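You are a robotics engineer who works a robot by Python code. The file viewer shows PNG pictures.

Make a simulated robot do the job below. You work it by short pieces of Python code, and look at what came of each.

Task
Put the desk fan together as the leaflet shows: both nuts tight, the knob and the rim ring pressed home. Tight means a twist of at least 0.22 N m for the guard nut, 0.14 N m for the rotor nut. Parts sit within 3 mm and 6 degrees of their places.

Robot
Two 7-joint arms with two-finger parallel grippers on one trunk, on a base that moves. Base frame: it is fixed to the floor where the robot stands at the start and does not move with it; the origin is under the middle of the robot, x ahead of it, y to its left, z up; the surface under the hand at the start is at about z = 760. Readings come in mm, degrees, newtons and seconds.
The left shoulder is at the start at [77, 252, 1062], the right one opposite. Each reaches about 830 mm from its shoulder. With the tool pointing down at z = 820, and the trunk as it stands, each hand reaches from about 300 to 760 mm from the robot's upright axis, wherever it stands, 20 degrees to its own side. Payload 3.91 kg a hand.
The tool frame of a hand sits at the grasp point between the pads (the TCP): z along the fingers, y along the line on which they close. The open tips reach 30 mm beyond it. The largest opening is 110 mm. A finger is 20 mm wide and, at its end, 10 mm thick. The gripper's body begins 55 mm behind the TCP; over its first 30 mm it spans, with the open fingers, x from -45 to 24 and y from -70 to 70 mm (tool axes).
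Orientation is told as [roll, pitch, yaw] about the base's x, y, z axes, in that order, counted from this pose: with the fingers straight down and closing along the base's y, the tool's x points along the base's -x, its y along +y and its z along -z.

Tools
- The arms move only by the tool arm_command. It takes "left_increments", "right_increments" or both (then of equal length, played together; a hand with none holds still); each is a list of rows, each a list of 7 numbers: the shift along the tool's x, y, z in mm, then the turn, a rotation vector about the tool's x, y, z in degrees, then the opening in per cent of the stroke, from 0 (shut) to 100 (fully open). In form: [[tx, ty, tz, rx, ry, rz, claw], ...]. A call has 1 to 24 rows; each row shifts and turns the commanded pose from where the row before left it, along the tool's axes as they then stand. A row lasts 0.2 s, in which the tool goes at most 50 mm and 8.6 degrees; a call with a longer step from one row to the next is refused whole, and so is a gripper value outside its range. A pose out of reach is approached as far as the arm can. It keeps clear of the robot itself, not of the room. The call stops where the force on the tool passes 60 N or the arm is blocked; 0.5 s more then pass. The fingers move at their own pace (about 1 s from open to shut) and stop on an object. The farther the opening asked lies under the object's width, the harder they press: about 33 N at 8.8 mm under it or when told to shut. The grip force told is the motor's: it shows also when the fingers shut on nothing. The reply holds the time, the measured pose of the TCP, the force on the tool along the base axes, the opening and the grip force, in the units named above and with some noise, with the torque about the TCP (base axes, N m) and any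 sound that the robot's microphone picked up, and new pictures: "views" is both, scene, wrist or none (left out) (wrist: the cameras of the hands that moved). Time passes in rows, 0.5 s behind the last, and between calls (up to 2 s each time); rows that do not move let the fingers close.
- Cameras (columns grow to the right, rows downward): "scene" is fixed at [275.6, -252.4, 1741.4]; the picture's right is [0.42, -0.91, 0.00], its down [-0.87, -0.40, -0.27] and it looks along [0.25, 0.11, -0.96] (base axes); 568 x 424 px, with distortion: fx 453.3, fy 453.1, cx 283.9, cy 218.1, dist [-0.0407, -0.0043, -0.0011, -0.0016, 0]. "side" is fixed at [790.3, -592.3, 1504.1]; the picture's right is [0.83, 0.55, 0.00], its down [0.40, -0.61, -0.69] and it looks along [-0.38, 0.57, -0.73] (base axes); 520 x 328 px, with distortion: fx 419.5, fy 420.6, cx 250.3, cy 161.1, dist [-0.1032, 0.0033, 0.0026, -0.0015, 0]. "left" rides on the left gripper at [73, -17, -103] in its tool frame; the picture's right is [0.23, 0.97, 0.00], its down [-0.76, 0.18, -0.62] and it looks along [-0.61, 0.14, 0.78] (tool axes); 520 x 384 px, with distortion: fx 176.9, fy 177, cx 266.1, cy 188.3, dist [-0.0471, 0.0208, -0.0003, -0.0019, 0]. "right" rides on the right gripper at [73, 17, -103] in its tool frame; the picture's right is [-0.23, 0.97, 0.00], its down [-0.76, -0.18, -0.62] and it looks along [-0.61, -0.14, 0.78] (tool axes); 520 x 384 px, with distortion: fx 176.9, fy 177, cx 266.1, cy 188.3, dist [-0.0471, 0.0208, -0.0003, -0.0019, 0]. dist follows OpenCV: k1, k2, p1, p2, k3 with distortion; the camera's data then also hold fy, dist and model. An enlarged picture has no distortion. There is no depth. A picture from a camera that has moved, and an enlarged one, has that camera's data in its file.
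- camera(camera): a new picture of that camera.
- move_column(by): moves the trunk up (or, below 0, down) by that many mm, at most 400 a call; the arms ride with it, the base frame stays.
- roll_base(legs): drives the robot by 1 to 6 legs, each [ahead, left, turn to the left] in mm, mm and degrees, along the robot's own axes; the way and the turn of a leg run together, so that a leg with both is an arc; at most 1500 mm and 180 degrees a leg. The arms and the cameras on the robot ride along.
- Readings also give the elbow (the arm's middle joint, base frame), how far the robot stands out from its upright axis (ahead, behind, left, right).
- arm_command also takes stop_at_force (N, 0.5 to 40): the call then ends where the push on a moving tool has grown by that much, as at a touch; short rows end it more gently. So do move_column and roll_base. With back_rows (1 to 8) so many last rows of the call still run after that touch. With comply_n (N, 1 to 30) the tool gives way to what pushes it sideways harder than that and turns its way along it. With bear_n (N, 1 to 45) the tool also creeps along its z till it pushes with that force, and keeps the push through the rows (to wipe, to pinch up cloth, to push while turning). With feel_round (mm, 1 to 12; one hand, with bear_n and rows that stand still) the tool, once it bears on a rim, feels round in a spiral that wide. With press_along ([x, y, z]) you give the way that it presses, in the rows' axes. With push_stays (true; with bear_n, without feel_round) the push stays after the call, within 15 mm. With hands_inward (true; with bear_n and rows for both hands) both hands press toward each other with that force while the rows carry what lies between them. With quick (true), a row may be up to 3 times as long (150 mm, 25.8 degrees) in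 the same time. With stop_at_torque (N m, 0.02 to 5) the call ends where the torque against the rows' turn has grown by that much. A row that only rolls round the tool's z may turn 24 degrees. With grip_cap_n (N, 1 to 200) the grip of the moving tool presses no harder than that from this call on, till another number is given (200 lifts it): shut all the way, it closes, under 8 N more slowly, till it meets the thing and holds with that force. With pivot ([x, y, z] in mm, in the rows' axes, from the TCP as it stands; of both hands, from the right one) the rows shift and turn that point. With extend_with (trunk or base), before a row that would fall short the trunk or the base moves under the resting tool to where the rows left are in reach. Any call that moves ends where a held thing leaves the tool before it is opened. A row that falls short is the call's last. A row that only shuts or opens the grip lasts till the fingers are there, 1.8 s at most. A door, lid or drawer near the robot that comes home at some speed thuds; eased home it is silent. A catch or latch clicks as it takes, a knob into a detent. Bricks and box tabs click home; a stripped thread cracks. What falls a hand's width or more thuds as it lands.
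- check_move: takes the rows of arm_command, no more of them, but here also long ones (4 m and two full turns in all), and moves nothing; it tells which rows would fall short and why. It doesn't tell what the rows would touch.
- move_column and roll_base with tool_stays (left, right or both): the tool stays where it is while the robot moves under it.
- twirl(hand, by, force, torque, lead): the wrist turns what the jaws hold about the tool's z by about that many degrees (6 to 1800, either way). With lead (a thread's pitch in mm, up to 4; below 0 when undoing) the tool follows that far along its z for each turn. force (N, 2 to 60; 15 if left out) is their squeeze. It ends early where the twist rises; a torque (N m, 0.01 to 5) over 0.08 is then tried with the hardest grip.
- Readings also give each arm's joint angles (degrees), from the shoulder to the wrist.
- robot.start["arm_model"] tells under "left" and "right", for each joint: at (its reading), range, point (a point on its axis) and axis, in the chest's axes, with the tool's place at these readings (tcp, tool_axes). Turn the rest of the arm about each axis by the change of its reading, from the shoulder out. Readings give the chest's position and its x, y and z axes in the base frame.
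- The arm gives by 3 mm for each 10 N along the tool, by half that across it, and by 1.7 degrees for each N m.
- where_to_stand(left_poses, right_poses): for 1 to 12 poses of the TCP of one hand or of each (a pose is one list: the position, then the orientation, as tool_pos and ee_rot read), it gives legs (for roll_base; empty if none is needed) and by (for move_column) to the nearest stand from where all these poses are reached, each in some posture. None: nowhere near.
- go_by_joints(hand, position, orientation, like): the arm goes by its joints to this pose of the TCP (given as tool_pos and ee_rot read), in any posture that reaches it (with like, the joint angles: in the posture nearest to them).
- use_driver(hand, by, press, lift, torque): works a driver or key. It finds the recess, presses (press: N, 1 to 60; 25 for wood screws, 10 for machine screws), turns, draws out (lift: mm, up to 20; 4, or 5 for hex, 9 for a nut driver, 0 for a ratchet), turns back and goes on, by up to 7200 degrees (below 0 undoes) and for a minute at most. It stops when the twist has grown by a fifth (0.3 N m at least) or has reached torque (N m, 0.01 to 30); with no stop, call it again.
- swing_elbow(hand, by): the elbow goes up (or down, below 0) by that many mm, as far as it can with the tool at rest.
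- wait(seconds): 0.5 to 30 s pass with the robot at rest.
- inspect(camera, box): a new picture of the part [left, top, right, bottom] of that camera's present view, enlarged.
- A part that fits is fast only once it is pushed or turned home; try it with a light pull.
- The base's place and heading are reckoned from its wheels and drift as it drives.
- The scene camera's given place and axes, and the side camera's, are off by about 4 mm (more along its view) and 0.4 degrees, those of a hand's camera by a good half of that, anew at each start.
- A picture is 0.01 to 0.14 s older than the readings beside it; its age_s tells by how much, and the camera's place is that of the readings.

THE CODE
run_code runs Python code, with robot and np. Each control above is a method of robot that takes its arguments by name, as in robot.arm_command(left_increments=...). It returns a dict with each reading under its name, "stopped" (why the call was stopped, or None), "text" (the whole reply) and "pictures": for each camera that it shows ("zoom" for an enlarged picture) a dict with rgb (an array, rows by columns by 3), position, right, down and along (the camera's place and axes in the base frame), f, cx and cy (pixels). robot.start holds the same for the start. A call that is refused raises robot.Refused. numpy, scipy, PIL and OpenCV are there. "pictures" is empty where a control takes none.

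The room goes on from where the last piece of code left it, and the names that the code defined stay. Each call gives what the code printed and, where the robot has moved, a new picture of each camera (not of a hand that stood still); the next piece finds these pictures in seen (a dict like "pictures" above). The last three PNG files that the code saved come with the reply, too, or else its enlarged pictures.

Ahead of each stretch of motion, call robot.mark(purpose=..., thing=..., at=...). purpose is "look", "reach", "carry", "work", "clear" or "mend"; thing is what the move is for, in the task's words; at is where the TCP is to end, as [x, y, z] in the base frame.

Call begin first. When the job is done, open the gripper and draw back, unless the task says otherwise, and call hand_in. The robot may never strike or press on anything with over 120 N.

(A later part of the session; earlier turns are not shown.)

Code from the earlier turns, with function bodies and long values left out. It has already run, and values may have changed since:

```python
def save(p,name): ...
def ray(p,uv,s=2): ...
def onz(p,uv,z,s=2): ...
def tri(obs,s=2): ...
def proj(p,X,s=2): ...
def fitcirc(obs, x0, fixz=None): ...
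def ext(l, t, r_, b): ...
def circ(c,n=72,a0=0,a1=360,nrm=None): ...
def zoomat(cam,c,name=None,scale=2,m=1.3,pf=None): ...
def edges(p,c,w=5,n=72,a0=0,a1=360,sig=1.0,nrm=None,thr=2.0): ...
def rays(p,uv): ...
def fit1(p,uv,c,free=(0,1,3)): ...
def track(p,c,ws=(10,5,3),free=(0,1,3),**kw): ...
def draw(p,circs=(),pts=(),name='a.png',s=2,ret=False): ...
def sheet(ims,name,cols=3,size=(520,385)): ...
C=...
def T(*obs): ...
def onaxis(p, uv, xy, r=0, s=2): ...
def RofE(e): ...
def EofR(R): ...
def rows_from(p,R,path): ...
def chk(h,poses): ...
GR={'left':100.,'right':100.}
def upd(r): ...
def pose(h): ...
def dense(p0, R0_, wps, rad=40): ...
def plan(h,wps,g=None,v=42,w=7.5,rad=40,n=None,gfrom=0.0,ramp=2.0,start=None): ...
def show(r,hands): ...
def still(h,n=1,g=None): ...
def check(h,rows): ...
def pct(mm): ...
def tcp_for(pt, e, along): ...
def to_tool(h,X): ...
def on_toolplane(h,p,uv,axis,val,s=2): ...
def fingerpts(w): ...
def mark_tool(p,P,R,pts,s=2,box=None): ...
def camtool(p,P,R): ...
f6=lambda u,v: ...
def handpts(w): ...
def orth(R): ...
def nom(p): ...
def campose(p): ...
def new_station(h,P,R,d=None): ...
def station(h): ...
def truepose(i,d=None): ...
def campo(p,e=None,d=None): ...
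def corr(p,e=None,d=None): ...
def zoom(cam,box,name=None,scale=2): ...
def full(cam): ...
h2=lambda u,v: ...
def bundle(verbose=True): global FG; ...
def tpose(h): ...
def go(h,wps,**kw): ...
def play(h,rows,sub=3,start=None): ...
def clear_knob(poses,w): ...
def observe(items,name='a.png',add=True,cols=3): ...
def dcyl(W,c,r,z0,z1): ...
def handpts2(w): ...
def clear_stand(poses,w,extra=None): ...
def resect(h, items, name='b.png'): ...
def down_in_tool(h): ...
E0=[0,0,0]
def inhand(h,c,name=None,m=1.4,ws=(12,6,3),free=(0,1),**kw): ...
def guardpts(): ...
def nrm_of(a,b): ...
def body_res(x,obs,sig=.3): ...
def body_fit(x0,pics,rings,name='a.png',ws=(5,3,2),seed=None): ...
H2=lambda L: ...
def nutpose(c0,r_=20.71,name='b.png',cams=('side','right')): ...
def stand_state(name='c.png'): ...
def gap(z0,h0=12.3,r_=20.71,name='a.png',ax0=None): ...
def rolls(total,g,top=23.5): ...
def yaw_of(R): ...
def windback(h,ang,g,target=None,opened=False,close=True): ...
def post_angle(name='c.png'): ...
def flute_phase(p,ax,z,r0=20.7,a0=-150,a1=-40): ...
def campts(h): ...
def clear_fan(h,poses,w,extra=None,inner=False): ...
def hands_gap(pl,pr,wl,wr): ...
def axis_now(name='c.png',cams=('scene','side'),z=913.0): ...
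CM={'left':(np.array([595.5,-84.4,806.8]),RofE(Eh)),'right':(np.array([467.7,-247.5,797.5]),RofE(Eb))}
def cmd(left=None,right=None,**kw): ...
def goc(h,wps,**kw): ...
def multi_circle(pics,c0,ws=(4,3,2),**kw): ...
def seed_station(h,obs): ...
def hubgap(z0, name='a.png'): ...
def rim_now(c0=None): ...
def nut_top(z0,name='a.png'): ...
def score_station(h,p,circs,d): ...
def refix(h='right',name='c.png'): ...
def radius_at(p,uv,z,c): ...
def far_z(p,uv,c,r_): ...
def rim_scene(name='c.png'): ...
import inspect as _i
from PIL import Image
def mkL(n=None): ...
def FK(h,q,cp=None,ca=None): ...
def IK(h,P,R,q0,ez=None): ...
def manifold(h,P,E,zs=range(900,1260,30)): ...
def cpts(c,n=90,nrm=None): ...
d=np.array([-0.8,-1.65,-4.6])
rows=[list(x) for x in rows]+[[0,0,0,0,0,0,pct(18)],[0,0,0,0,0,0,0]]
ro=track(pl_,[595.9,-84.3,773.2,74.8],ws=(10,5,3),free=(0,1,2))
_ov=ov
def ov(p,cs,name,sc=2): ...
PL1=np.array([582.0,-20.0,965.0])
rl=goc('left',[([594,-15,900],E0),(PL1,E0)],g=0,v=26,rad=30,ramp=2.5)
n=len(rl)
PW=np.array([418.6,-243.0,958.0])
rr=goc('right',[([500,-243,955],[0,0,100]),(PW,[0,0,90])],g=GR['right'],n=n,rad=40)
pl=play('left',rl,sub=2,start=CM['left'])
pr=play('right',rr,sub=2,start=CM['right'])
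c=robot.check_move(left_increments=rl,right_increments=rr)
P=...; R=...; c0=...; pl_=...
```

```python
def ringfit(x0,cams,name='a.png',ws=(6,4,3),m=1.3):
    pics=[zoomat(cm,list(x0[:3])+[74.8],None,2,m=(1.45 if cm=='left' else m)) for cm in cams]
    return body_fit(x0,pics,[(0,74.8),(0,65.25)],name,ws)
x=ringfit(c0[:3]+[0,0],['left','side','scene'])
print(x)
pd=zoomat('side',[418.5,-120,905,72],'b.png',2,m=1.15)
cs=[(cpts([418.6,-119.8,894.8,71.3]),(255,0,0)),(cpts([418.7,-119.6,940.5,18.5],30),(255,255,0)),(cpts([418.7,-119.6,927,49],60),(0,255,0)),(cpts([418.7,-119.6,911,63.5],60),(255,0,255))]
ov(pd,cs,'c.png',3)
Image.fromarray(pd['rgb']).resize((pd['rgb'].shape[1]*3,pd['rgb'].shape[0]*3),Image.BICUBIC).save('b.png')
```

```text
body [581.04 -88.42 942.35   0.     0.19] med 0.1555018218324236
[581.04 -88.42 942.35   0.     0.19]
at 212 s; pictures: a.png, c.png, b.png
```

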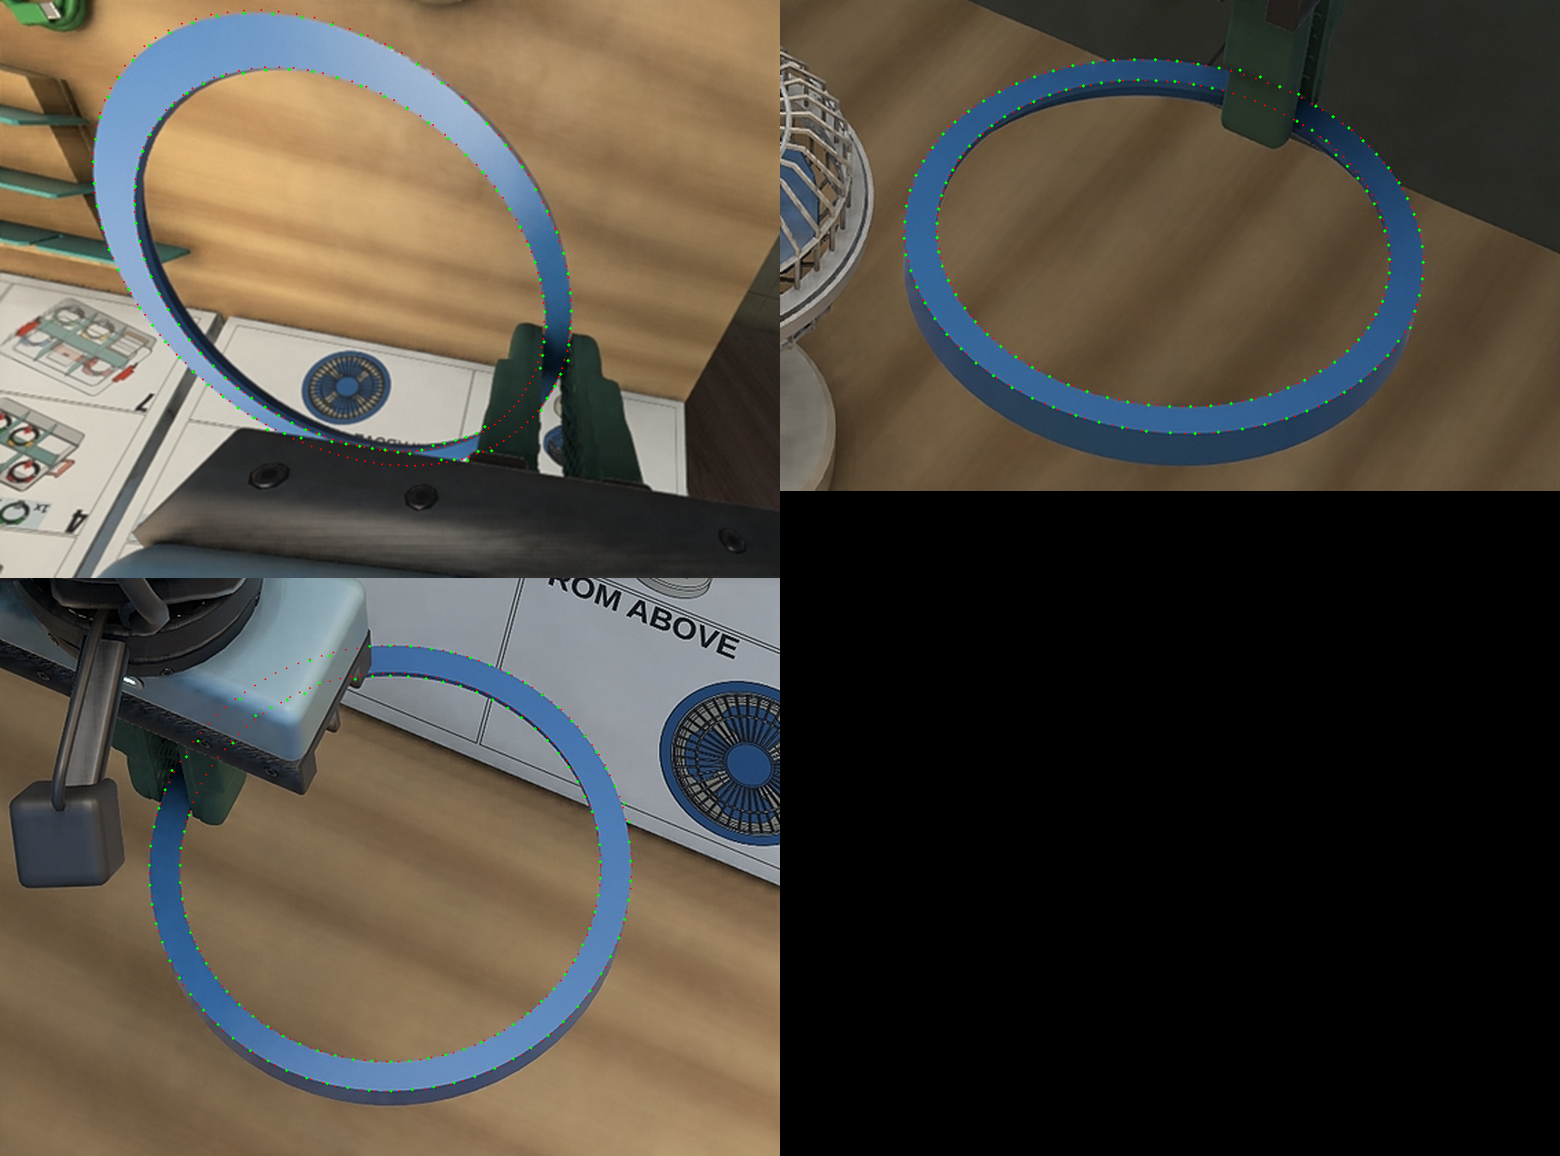

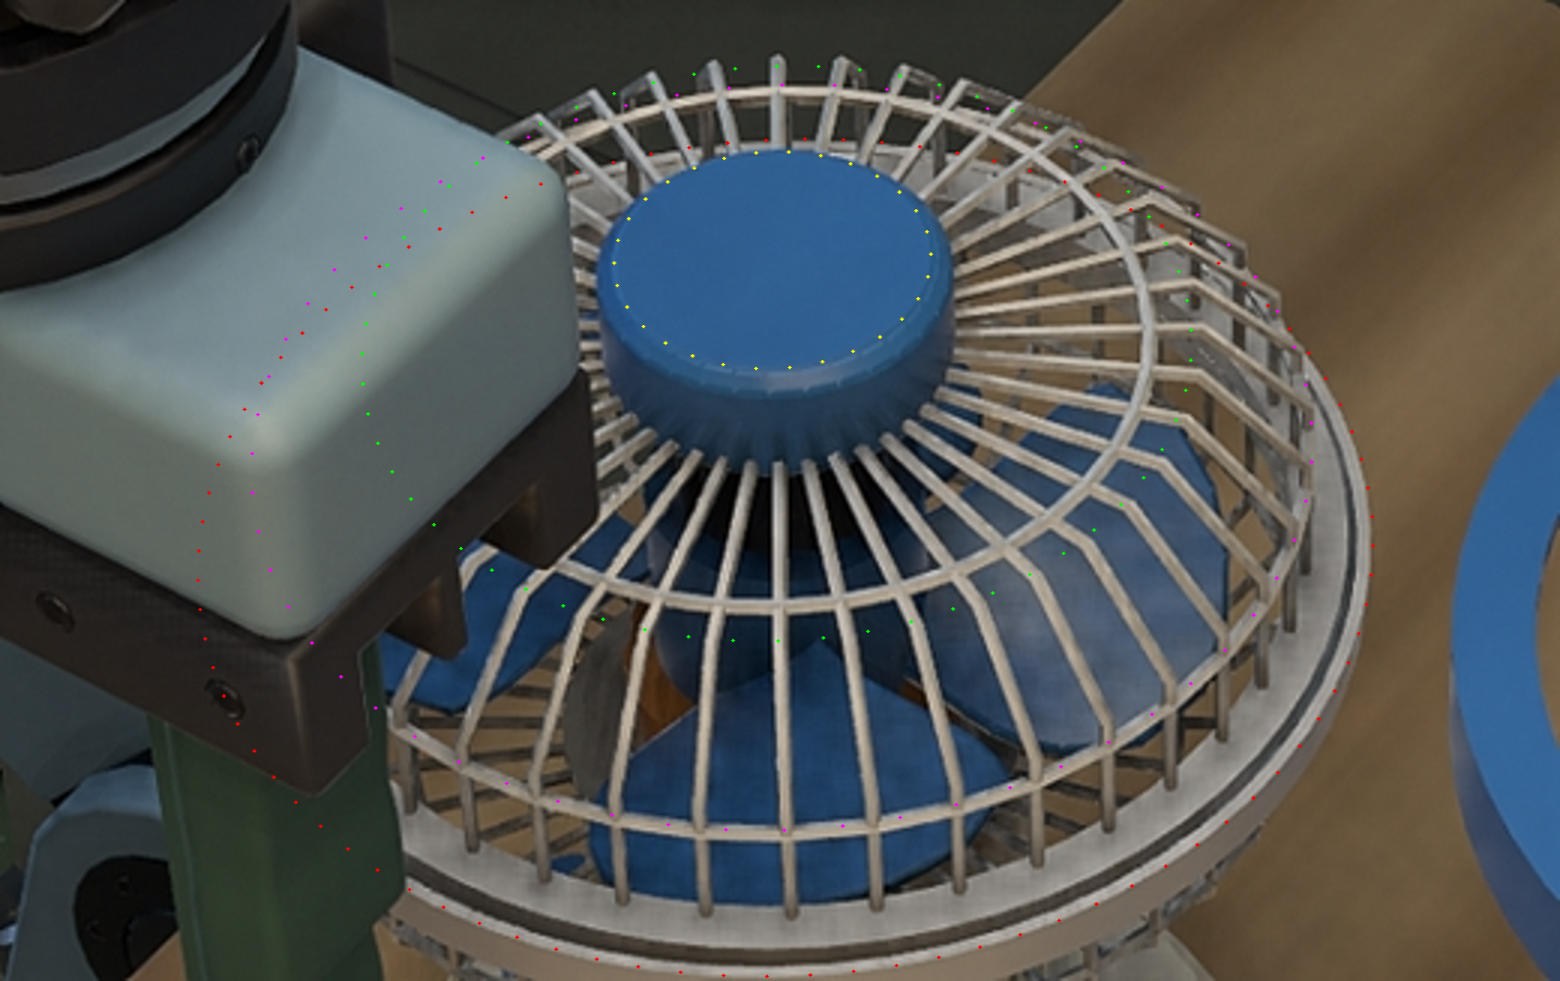

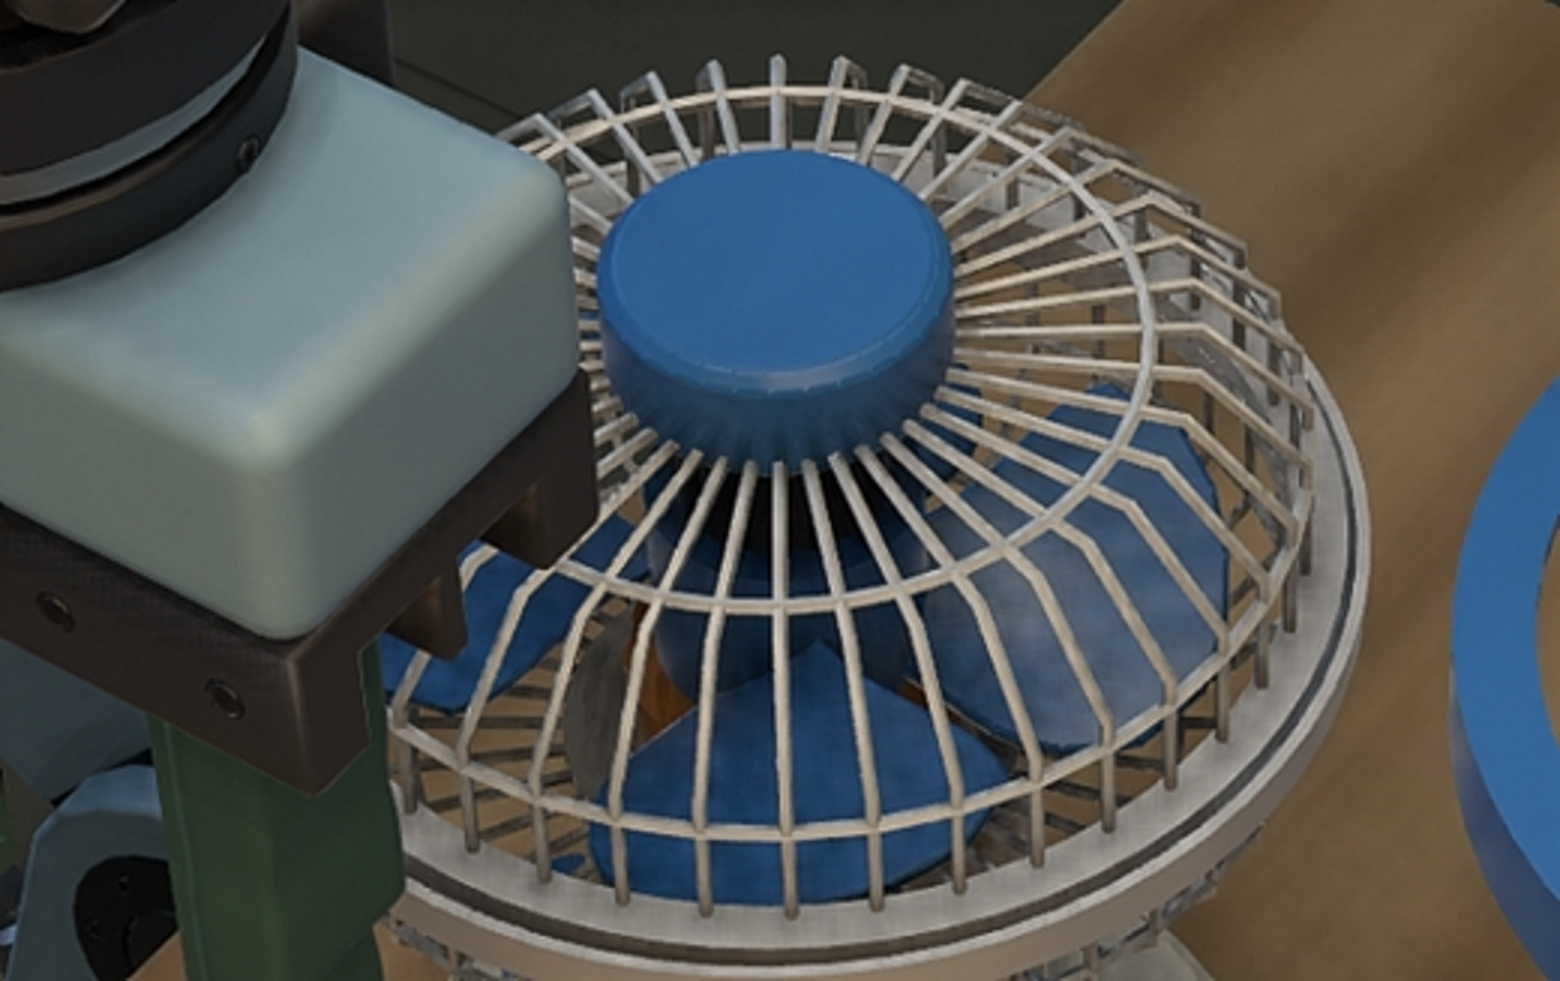

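```python
RT=np.array([-0.56,-70.0,-24.15])
TG=np.array([418.65,-119.7])
P2=np.r_[TG-RT[:2],969.0]
rl=goc('left',[([550,-26,997],E0),([P2[0],P2[1],999],E0),(P2,E0)],g=0,v=26,rad=22,ramp=2.5)
pl=play('left',rl,sub=3,start=CM['left'])
def ringclear(Pc):
    a=np.linspace(0,2*np.pi,120); out=[]
    W=np.concatenate([np.c_[Pc[0]+r*np.cos(a),Pc[1]+r*np.sin(a),0*a+Pc[2]+dz] for r,dz in [(74.8,-13.6),(72.5,-13.6),(65.25,-2.7)]])
    return domegap(W)
def domegap(W):
    prof=np.array([[0,941],[20.5,941],[20.5,929.5],[49.5,929.5],[64,915],[64,895.4],[71.3,895.4],[71.3,888]])
    rz=np.c_[np.linalg.norm(W[:,:2]-TG,axis=1),W[:,2]]
    D=np.concatenate([np.linspace(prof[i],prof[i+1],60) for i in range(len(prof)-1)])
    return np.linalg.norm(rz[:,None]-D[None],axis=2).min()
print(len(rl),np.round([ringclear(P+RT) for P,R in pl],0))
pr=play('right',still('right',len(rl),GR['right']),sub=3,start=CM['right'])
print('gap',np.round(hands_gap(pl,pr,10,41.5),0).min())
c=robot.check_move(left_increments=rl); print(c['text'])
if 'every row is in reach' in c['text']:
    robot.mark(purpose='carry',thing='rim ring',at=[float(P2[0]),float(P2[1]),957.0])
    r=cmd(left=rl)
    x=ringfit(list(pose('left')[0]+RT)+[0,0],['side','scene'],'a.png')
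    xl=ringfit(list(pose('left')[0]+RT)+[0,0],['left'],'b.png')
```

```text
11 [29. 28. 28. 27. 27. 27. 26. 26. 27. 27. 28. 25. 21. 19. 19. 19. 19. 19. 19. 20. 22. 26. 31. 32. 29. 28. 29. 26. 24. 21. 20. 19. 18.]
gap 75.0
every row is in reach
t 214.3 stopped: None
left pos [422.4, -49.5, 968.7] rot [0.2, 0.1, 0.0] F [0.2, -0.3, -0.6] T [0.0, 0.0, 0.01] w 9.6 gf 8.3 q [131.5, 5.5, -82.3, 97.1, -79.8, 97.5, -87.2]
  > left joints allow a turn about the tool's z of: [80.0, -270.0]
   cmd left [419.21 -49.7  969.  ] resid [ 3.19  0.2  -0.3 ]
body [ 420.7  -119.57  943.72   -0.06    0.01] med 0.15659089768446086
body [ 422.36 -119.24  944.43    0.07    0.61] med 0.13069820627395187
at 214 s; pictures: scene, left, side, a.png, b.png
```

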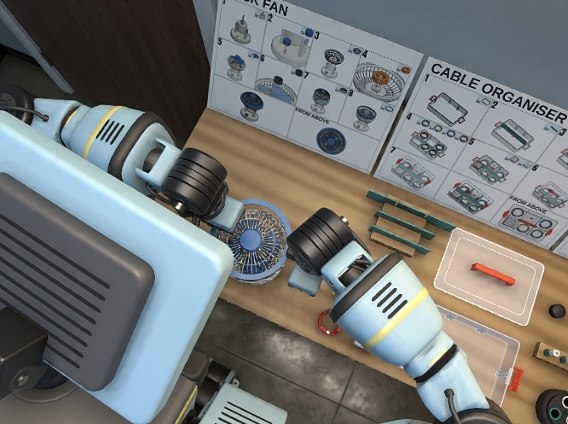

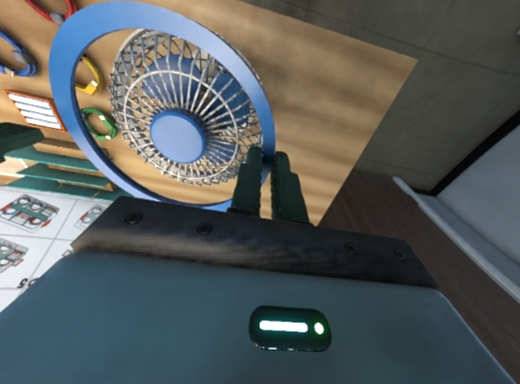

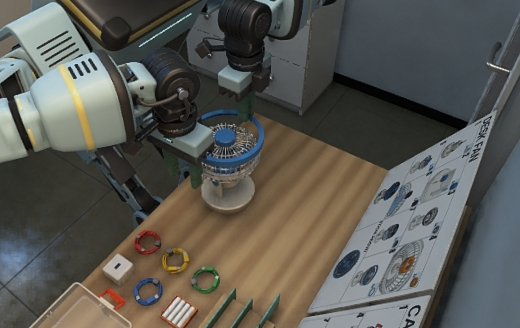

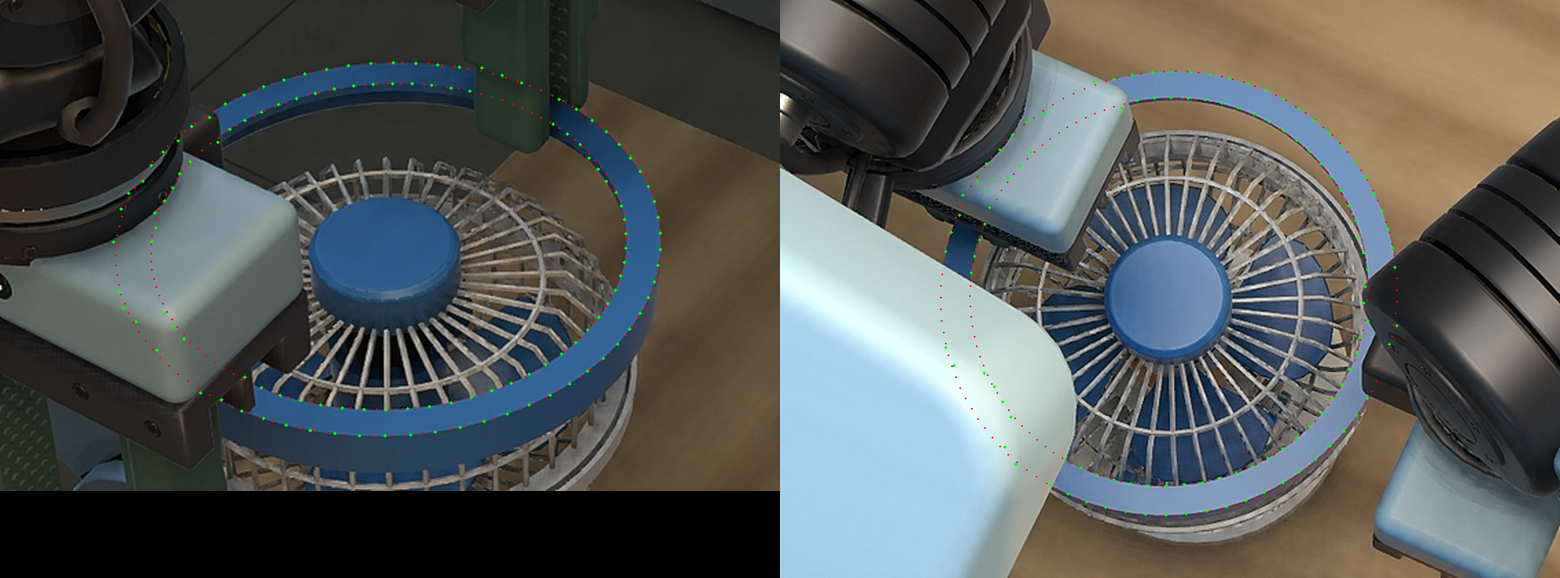

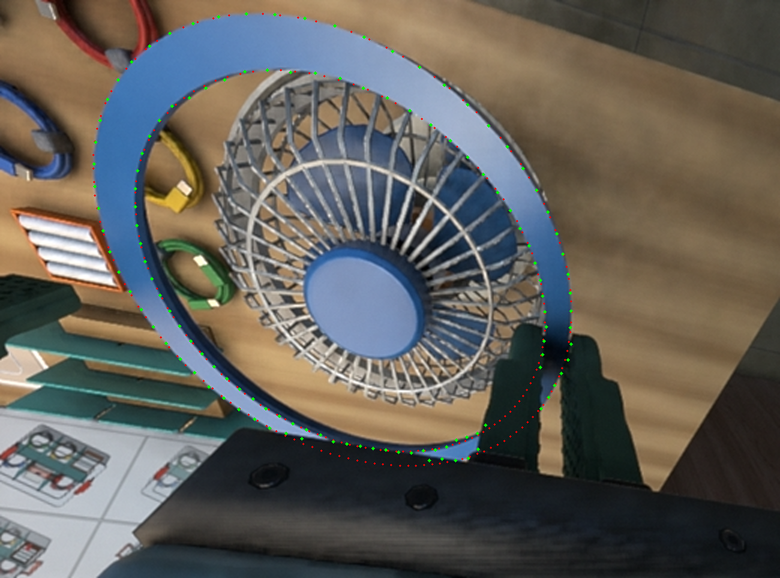

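```python
P,R=pose('left')
d=np.array([418.65-420.7,-119.7+119.57,933.2-943.72])
rows=rows_from(P,R,[(P+d*[0.5,0.5,0.3],R,0),(P+d*[0.9,0.9,0.7],R,0),(P+d,R,0)])
r=cmd(left=rows,stop_at_force=3)
x=ringfit([418.7,-119.7,933.2,0,0],['side','scene'],'a.png')
pl_=zoomat('left',[418.7,-60,925,25],'b.png',2,m=1.5)
ps=zoomat('scene',[418.5,-120,915,75],None,2)
print('cap',track(ps,[418.8,-119.5,940.5,18.5],ws=(4,3,2),free=(0,1))[0])
```

```text
t 215.4 stopped: None
left pos [418.9, -50.1, 958.2] rot [0.2, 0.1, 0.0] F [0.0, -0.7, -0.3] T [0.02, 0.0, 0.04] w 9.6 gf 8.4 q [130.6, 5.7, -82.9, 98.1, -80.8, 96.8, -86.6]
  > left joints allow a turn about the tool's z of: [80.0, -270.0]
   cmd left [417.18 -49.87 958.48] resid [ 1.72 -0.23 -0.28]
body [ 418.26 -119.66  934.01    0.02    0.15] med 0.14987415542227686
cap [ 418.77 -119.35  940.5    18.5 ]
at 215 s; pictures: scene, left, side, a.png, b.png
```

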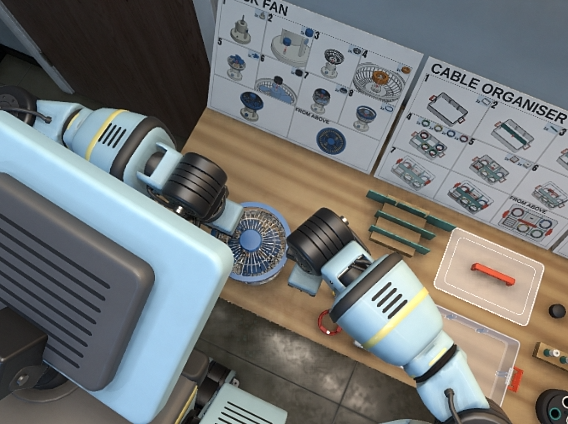

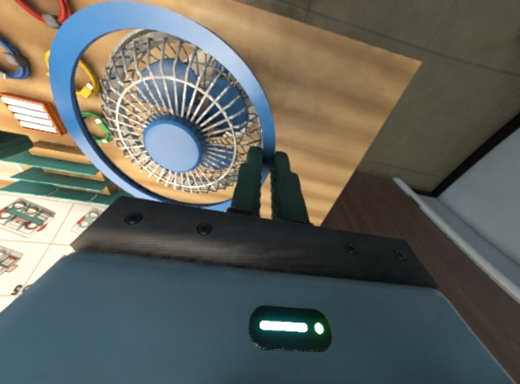

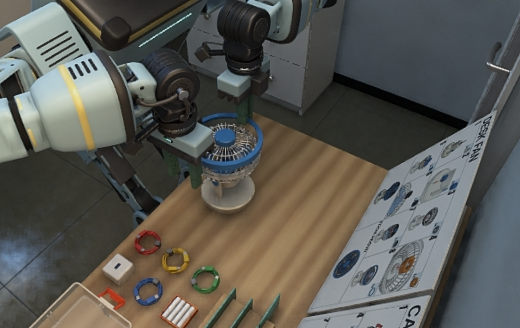

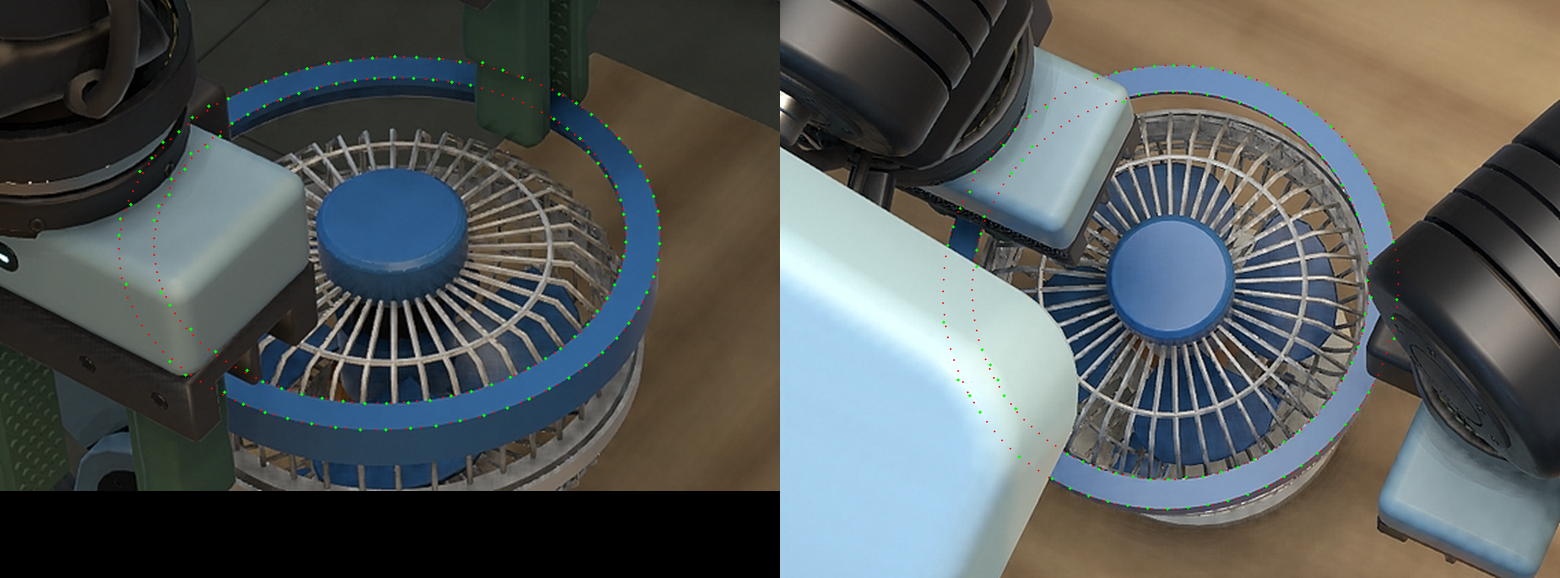

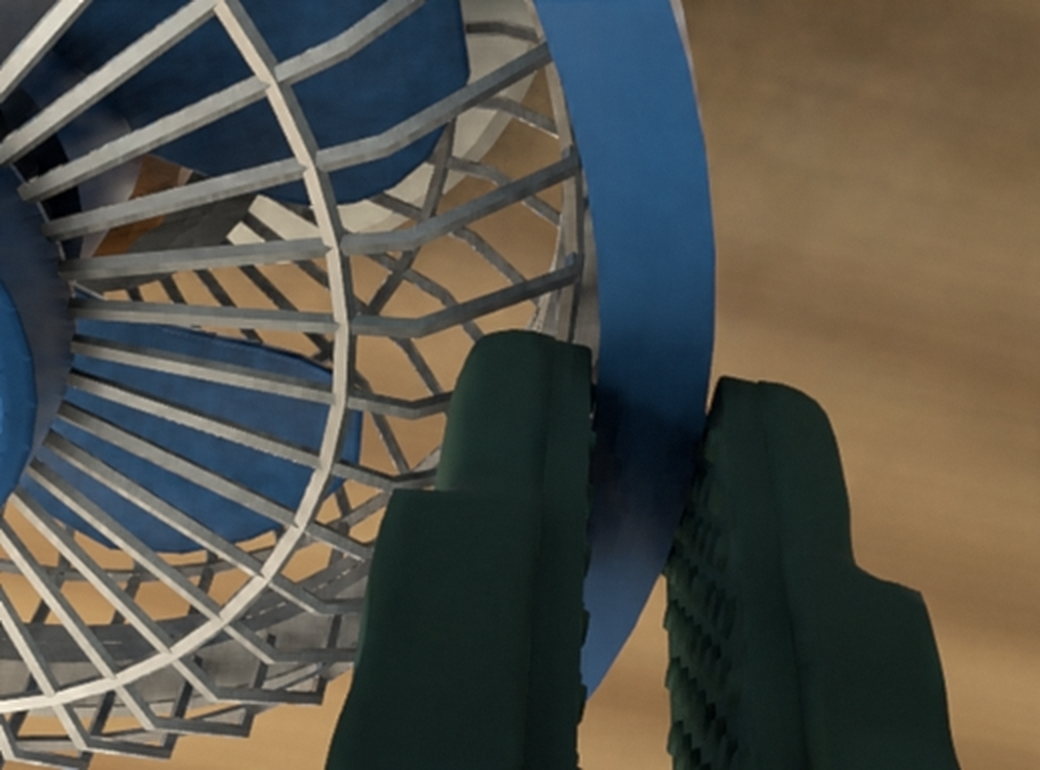

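```python
r=cmd(left=still('left',2,pct(15)))
print(r.get('heard'))
pd=zoomat('side',[418.5,-120,905,76],'b.png',2,m=1.2)
pr_=zoomat('right',[418.5,-185,895,30],'c.png',2,m=1.5)
pl_=zoomat('left',[418.5,-120,903,76],'a.png',2,m=1.2)
```

```text
t 215.9 stopped: None
left pos [418.9, -50.1, 958.2] rot [0.2, 0.1, 0.0] F [0.2, 0.0, 0.6] T [-0.01, -0.02, -0.01] w 14.7 gf 0.0 q [130.6, 5.7, -82.9, 98.1, -80.8, 96.8, -86.6]
  > left joints allow a turn about the tool's z of: [80.0, -270.0]
   cmd left [417.18 -49.87 958.48] resid [ 1.72 -0.23 -0.28]
None
at 216 s; pictures: scene, left, side, b.png, c.png, a.png
```

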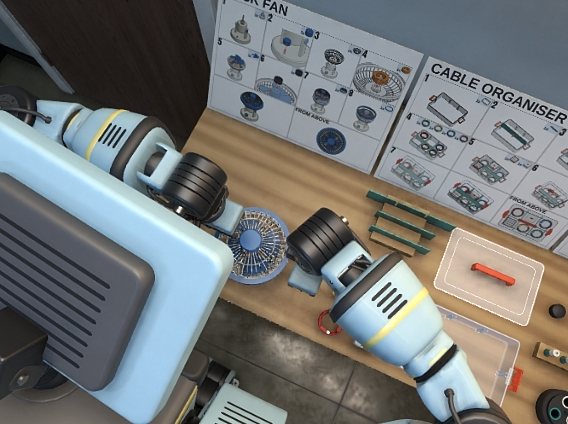

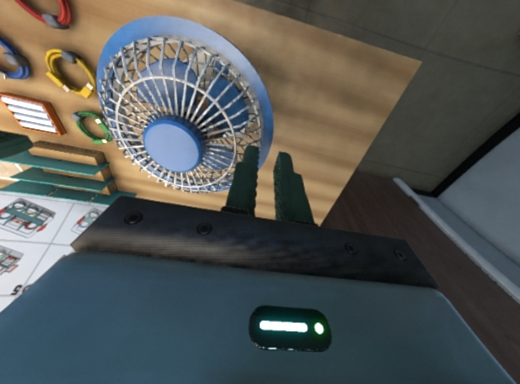

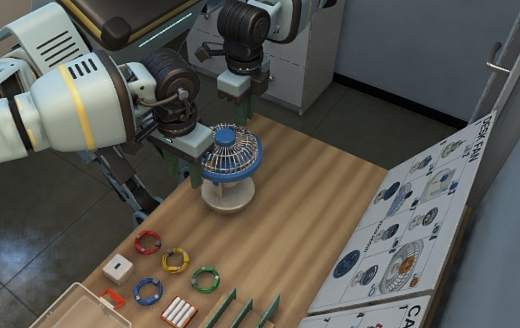

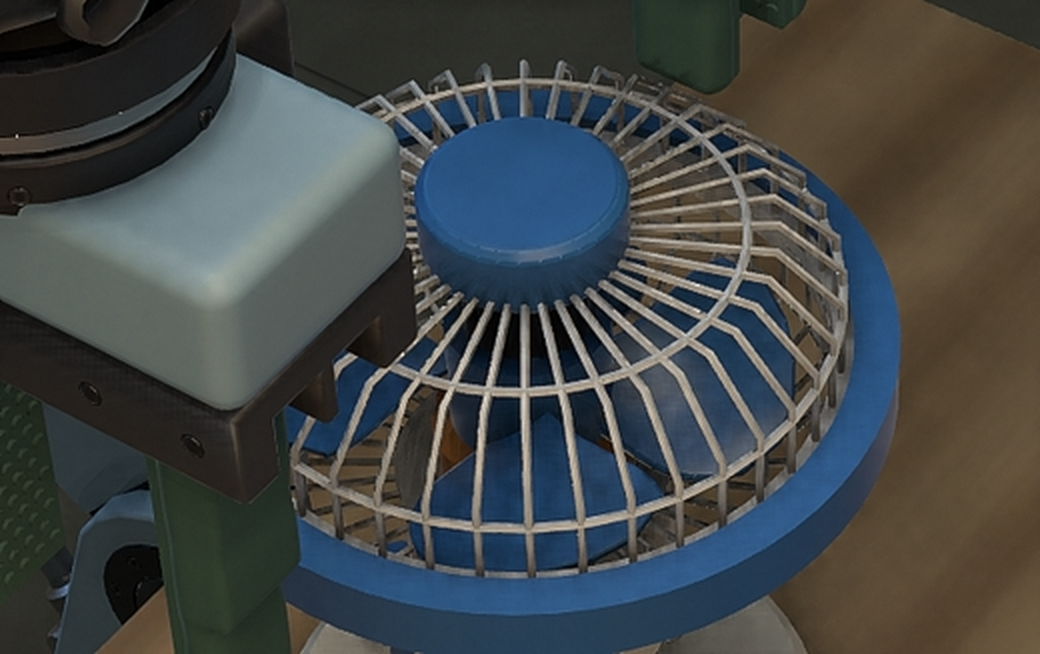

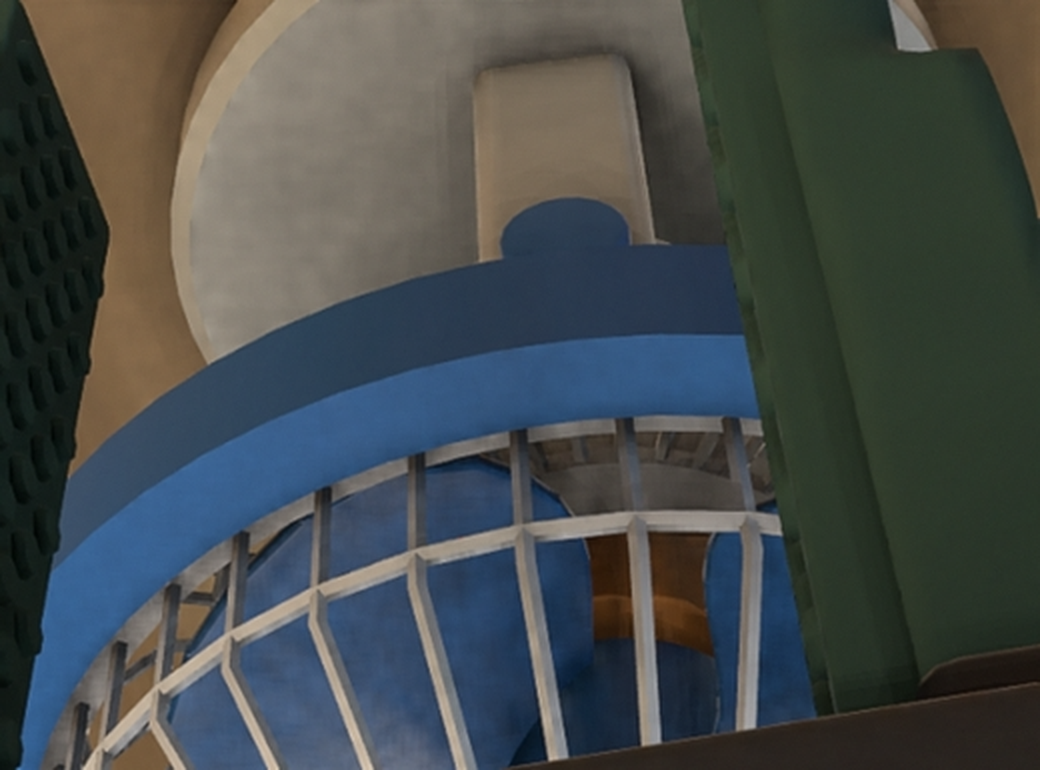

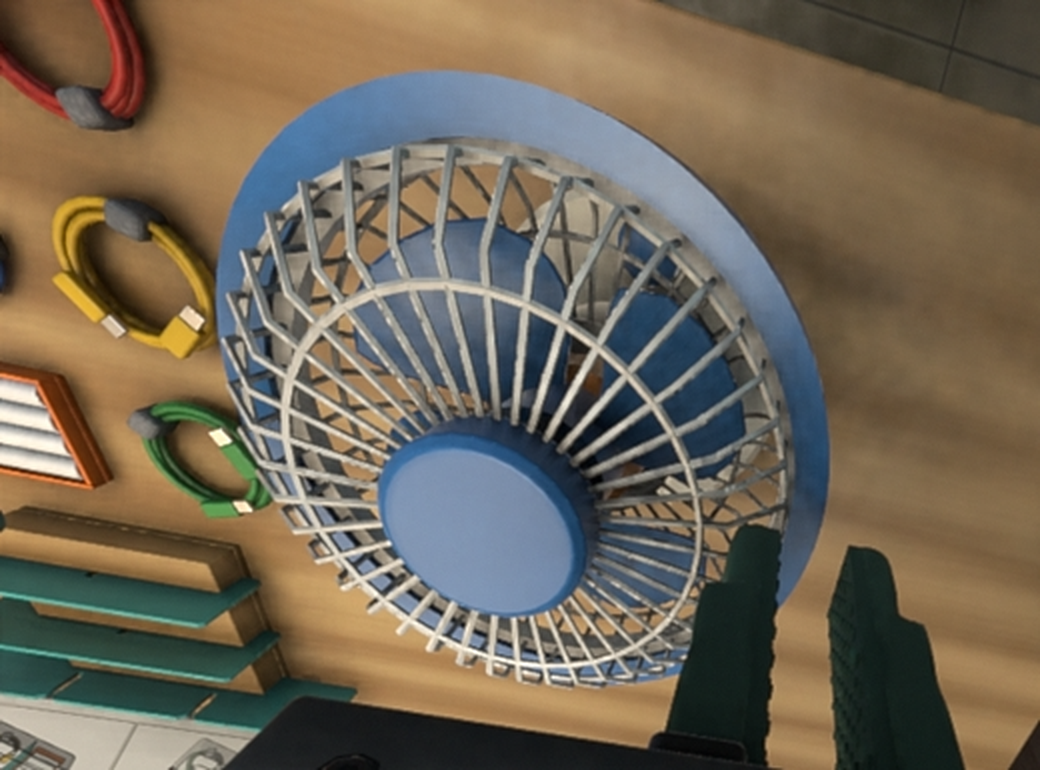

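```python
def ringfit2(x0,cams,name='a.png',ws=(6,4,3),rings=[(0,74.8),(0,65.25)]):
    pics=[zoomat(cm,list(x0[:3])+[74.8],None,2,m=1.3) for cm in cams]
    return body_fit(x0,pics,rings,name,ws)
x=ringfit2([418.5,-119.8,901,0,0],['side','scene'],'a.png',ws=(7,4,3,2),rings=[(0,74.8)])
x2=ringfit2(list(x),['side','scene'],'b.png',ws=(3,2))
```

```text
body [ 418.73 -119.69  899.34    0.85    0.17] med 0.1539171112782845
body [ 418.78 -119.6   898.67    0.3     0.1 ] med 0.1615673989173316
at 216 s; pictures: a.png, b.png
```

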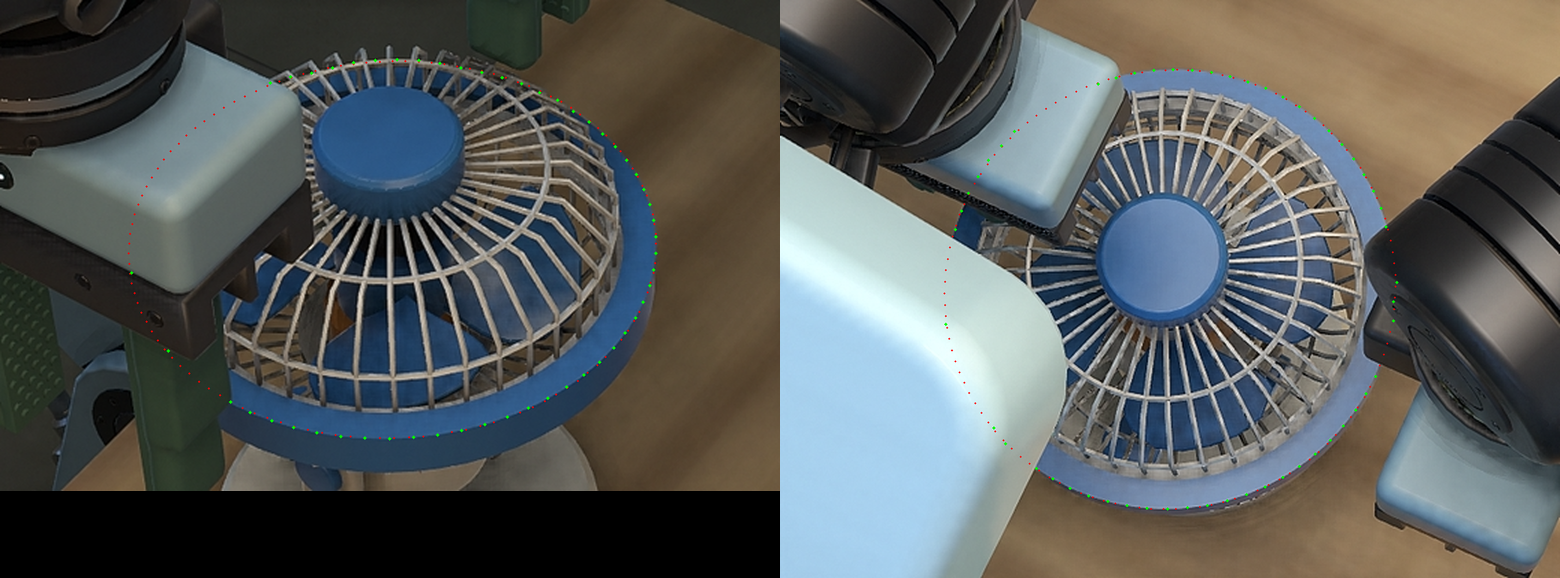

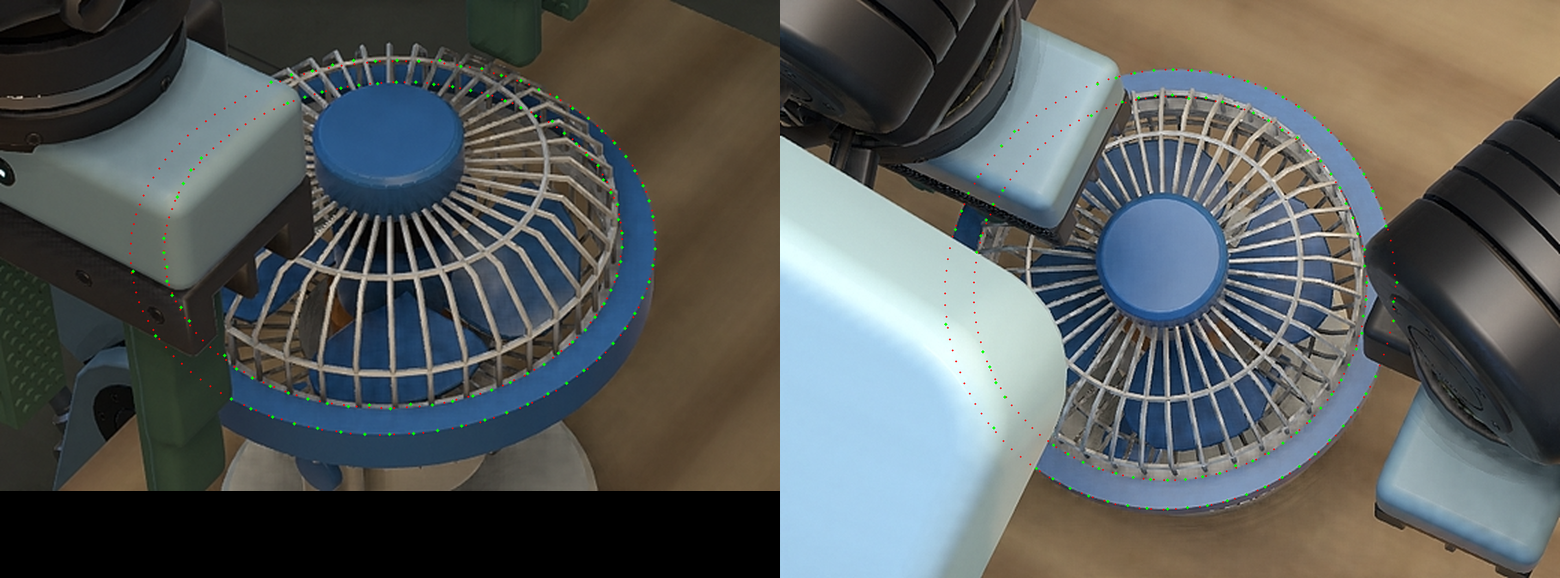

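```python
CT=np.array([418.7,-119.7])
HL_=np.array([CT[0],CT[1]+77.5,933.0]); HR_=np.array([CT[0],CT[1]-74.5,933.0])
# left: from its present true pose (ring-fit gave true TCP ~ reading)
PLt=np.array([418.26+0.56,-119.66+70.0,934.0+24.2]); P,R=pose('left'); print(PLt,P)
dl=HL_-PLt
rl=rows_from(P,R,[(P+dl*[0.3,0.35,0.0],R,0),(P+dl*[0.8,0.85,0.08],R,0),(P+dl*[1,1,0.3],R,0),(P+dl*[1,1,0.6],R,0),(P+dl*[1,1,0.87],R,0),(P+dl,R,0)])
rr=goc('right',[([HR_[0],HR_[1]-2,948],[0,0,90]),(HR_+[0,0,1.0],[0,0,90])],g=GR['right'],n=6,rad=12)
pl=play('left',rl,sub=2,start=(PLt,R)); pr=play('right',rr,sub=2,start=CM['right'])
def hgap(ps,w):
    H=handpts2(w); H=H[H[:,2]>-56]
    return [round(float(domegap((R@H.T).T[(R@H.T).T[:,2]+P[2]>904]+P)),1) for P,R in ps]
print('L',hgap(pl,4)); print('R',hgap(pr,41.5)); print([p[0].round(1).tolist() for p in pr])
print('gap',np.round(hands_gap(pl,pr,0,41.5),0))
c=robot.check_move(left_increments=rl,right_increments=rr); print(c['text'])
```

```text
[418.82 -49.66 958.2 ] [418.9 -50.1 958.2]
L [6.1, 7.0, 7.6, 8.2, 6.7, 5.1, 2.4, 1.6, 1.6, 1.6, 1.6, 1.6]
R [51.0, 49.2, 43.7, 38.2, 31.0, 23.8, 16.7, 9.6, 6.8, 4.3, 4.0, 3.7]
[[418.6, -241.2, 957.6], [418.6, -239.4, 957.2], [418.6, -233.9, 956.1], [418.6, -228.5, 954.9], [418.6, -221.2, 953.4], [418.7, -214.0, 951.8], [418.7, -207.0, 949.5], [418.7, -200.1, 947.2], [418.7, -197.4, 942.4], [418.7, -194.7, 937.7], [418.7, -194.5, 935.8], [418.7, -194.2, 934.0]]
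gap [75. 74. 71. 67. 61. 54. 47. 41. 38. 35. 35. 35.]
every row is in reach
at 216 s; pictures: scene, side
```

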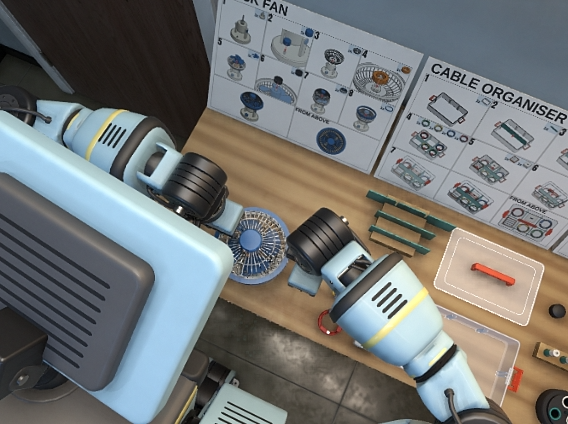

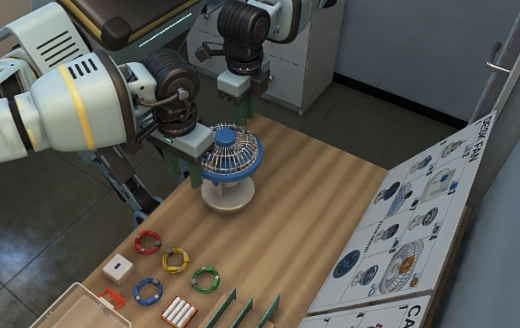

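```python
P,R=pose('left'); dl=HL_+[0,0.9,0]-PLt
rl=rows_from(P,R,[(P+dl*[0.3,0.35,0.0],R,0),(P+dl*[0.8,0.85,0.08],R,0),(P+dl*[1,1,0.3],R,0),(P+dl*[1,1,0.6],R,0),(P+dl*[1,1,0.87],R,0),(P+dl,R,0)])
robot.mark(purpose='reach',thing='rim ring',at=HL_.round(1).tolist())
r=cmd(left=rl,right=rr,stop_at_force=4)
pl_=zoomat('left',[418.7,-52,903,22],'a.png',2,m=1.5)
pr_=zoomat('right',[418.7,-186,901,34],'b.png',2,m=1.3)
pd=zoomat('side',[418.5,-120,905,80],'c.png',2,m=1.3)
```

```text
t 218.8 stopped: None
left pos [419.2, -42.7, 932.1] rot [0.2, 0.1, 0.0] F [0.4, -0.6, 0.3] T [-0.06, 0.04, 0.02] w 0.2 gf 0.1 q [128.3, 7.3, -84.7, 100.6, -83.2, 95.0, -86.2]
right pos [419.3, -195.4, 930.2] rot [0.1, 0.3, 90.2] F [-0.2, -0.1, 0.1] T [0.04, 0.03, -0.04] w 41.5 gf 0.2 q [-30.4, 133.1, 70.8, 124.2, 105.8, -81.3, -17.2]
  > left joints allow a turn about the tool's z of: [80.0, -270.0]
  > right joints allow a turn about the tool's z of: [200.0, -150.0]
   cmd left [417.1  -41.59 933.25] resid [ 2.1  -1.11 -1.15]
   cmd right [ 418.7 -194.2  934. ] resid [ 0.6 -1.2 -3.8]
at 219 s; pictures: scene, right, left, side, a.png, b.png, c.png
```

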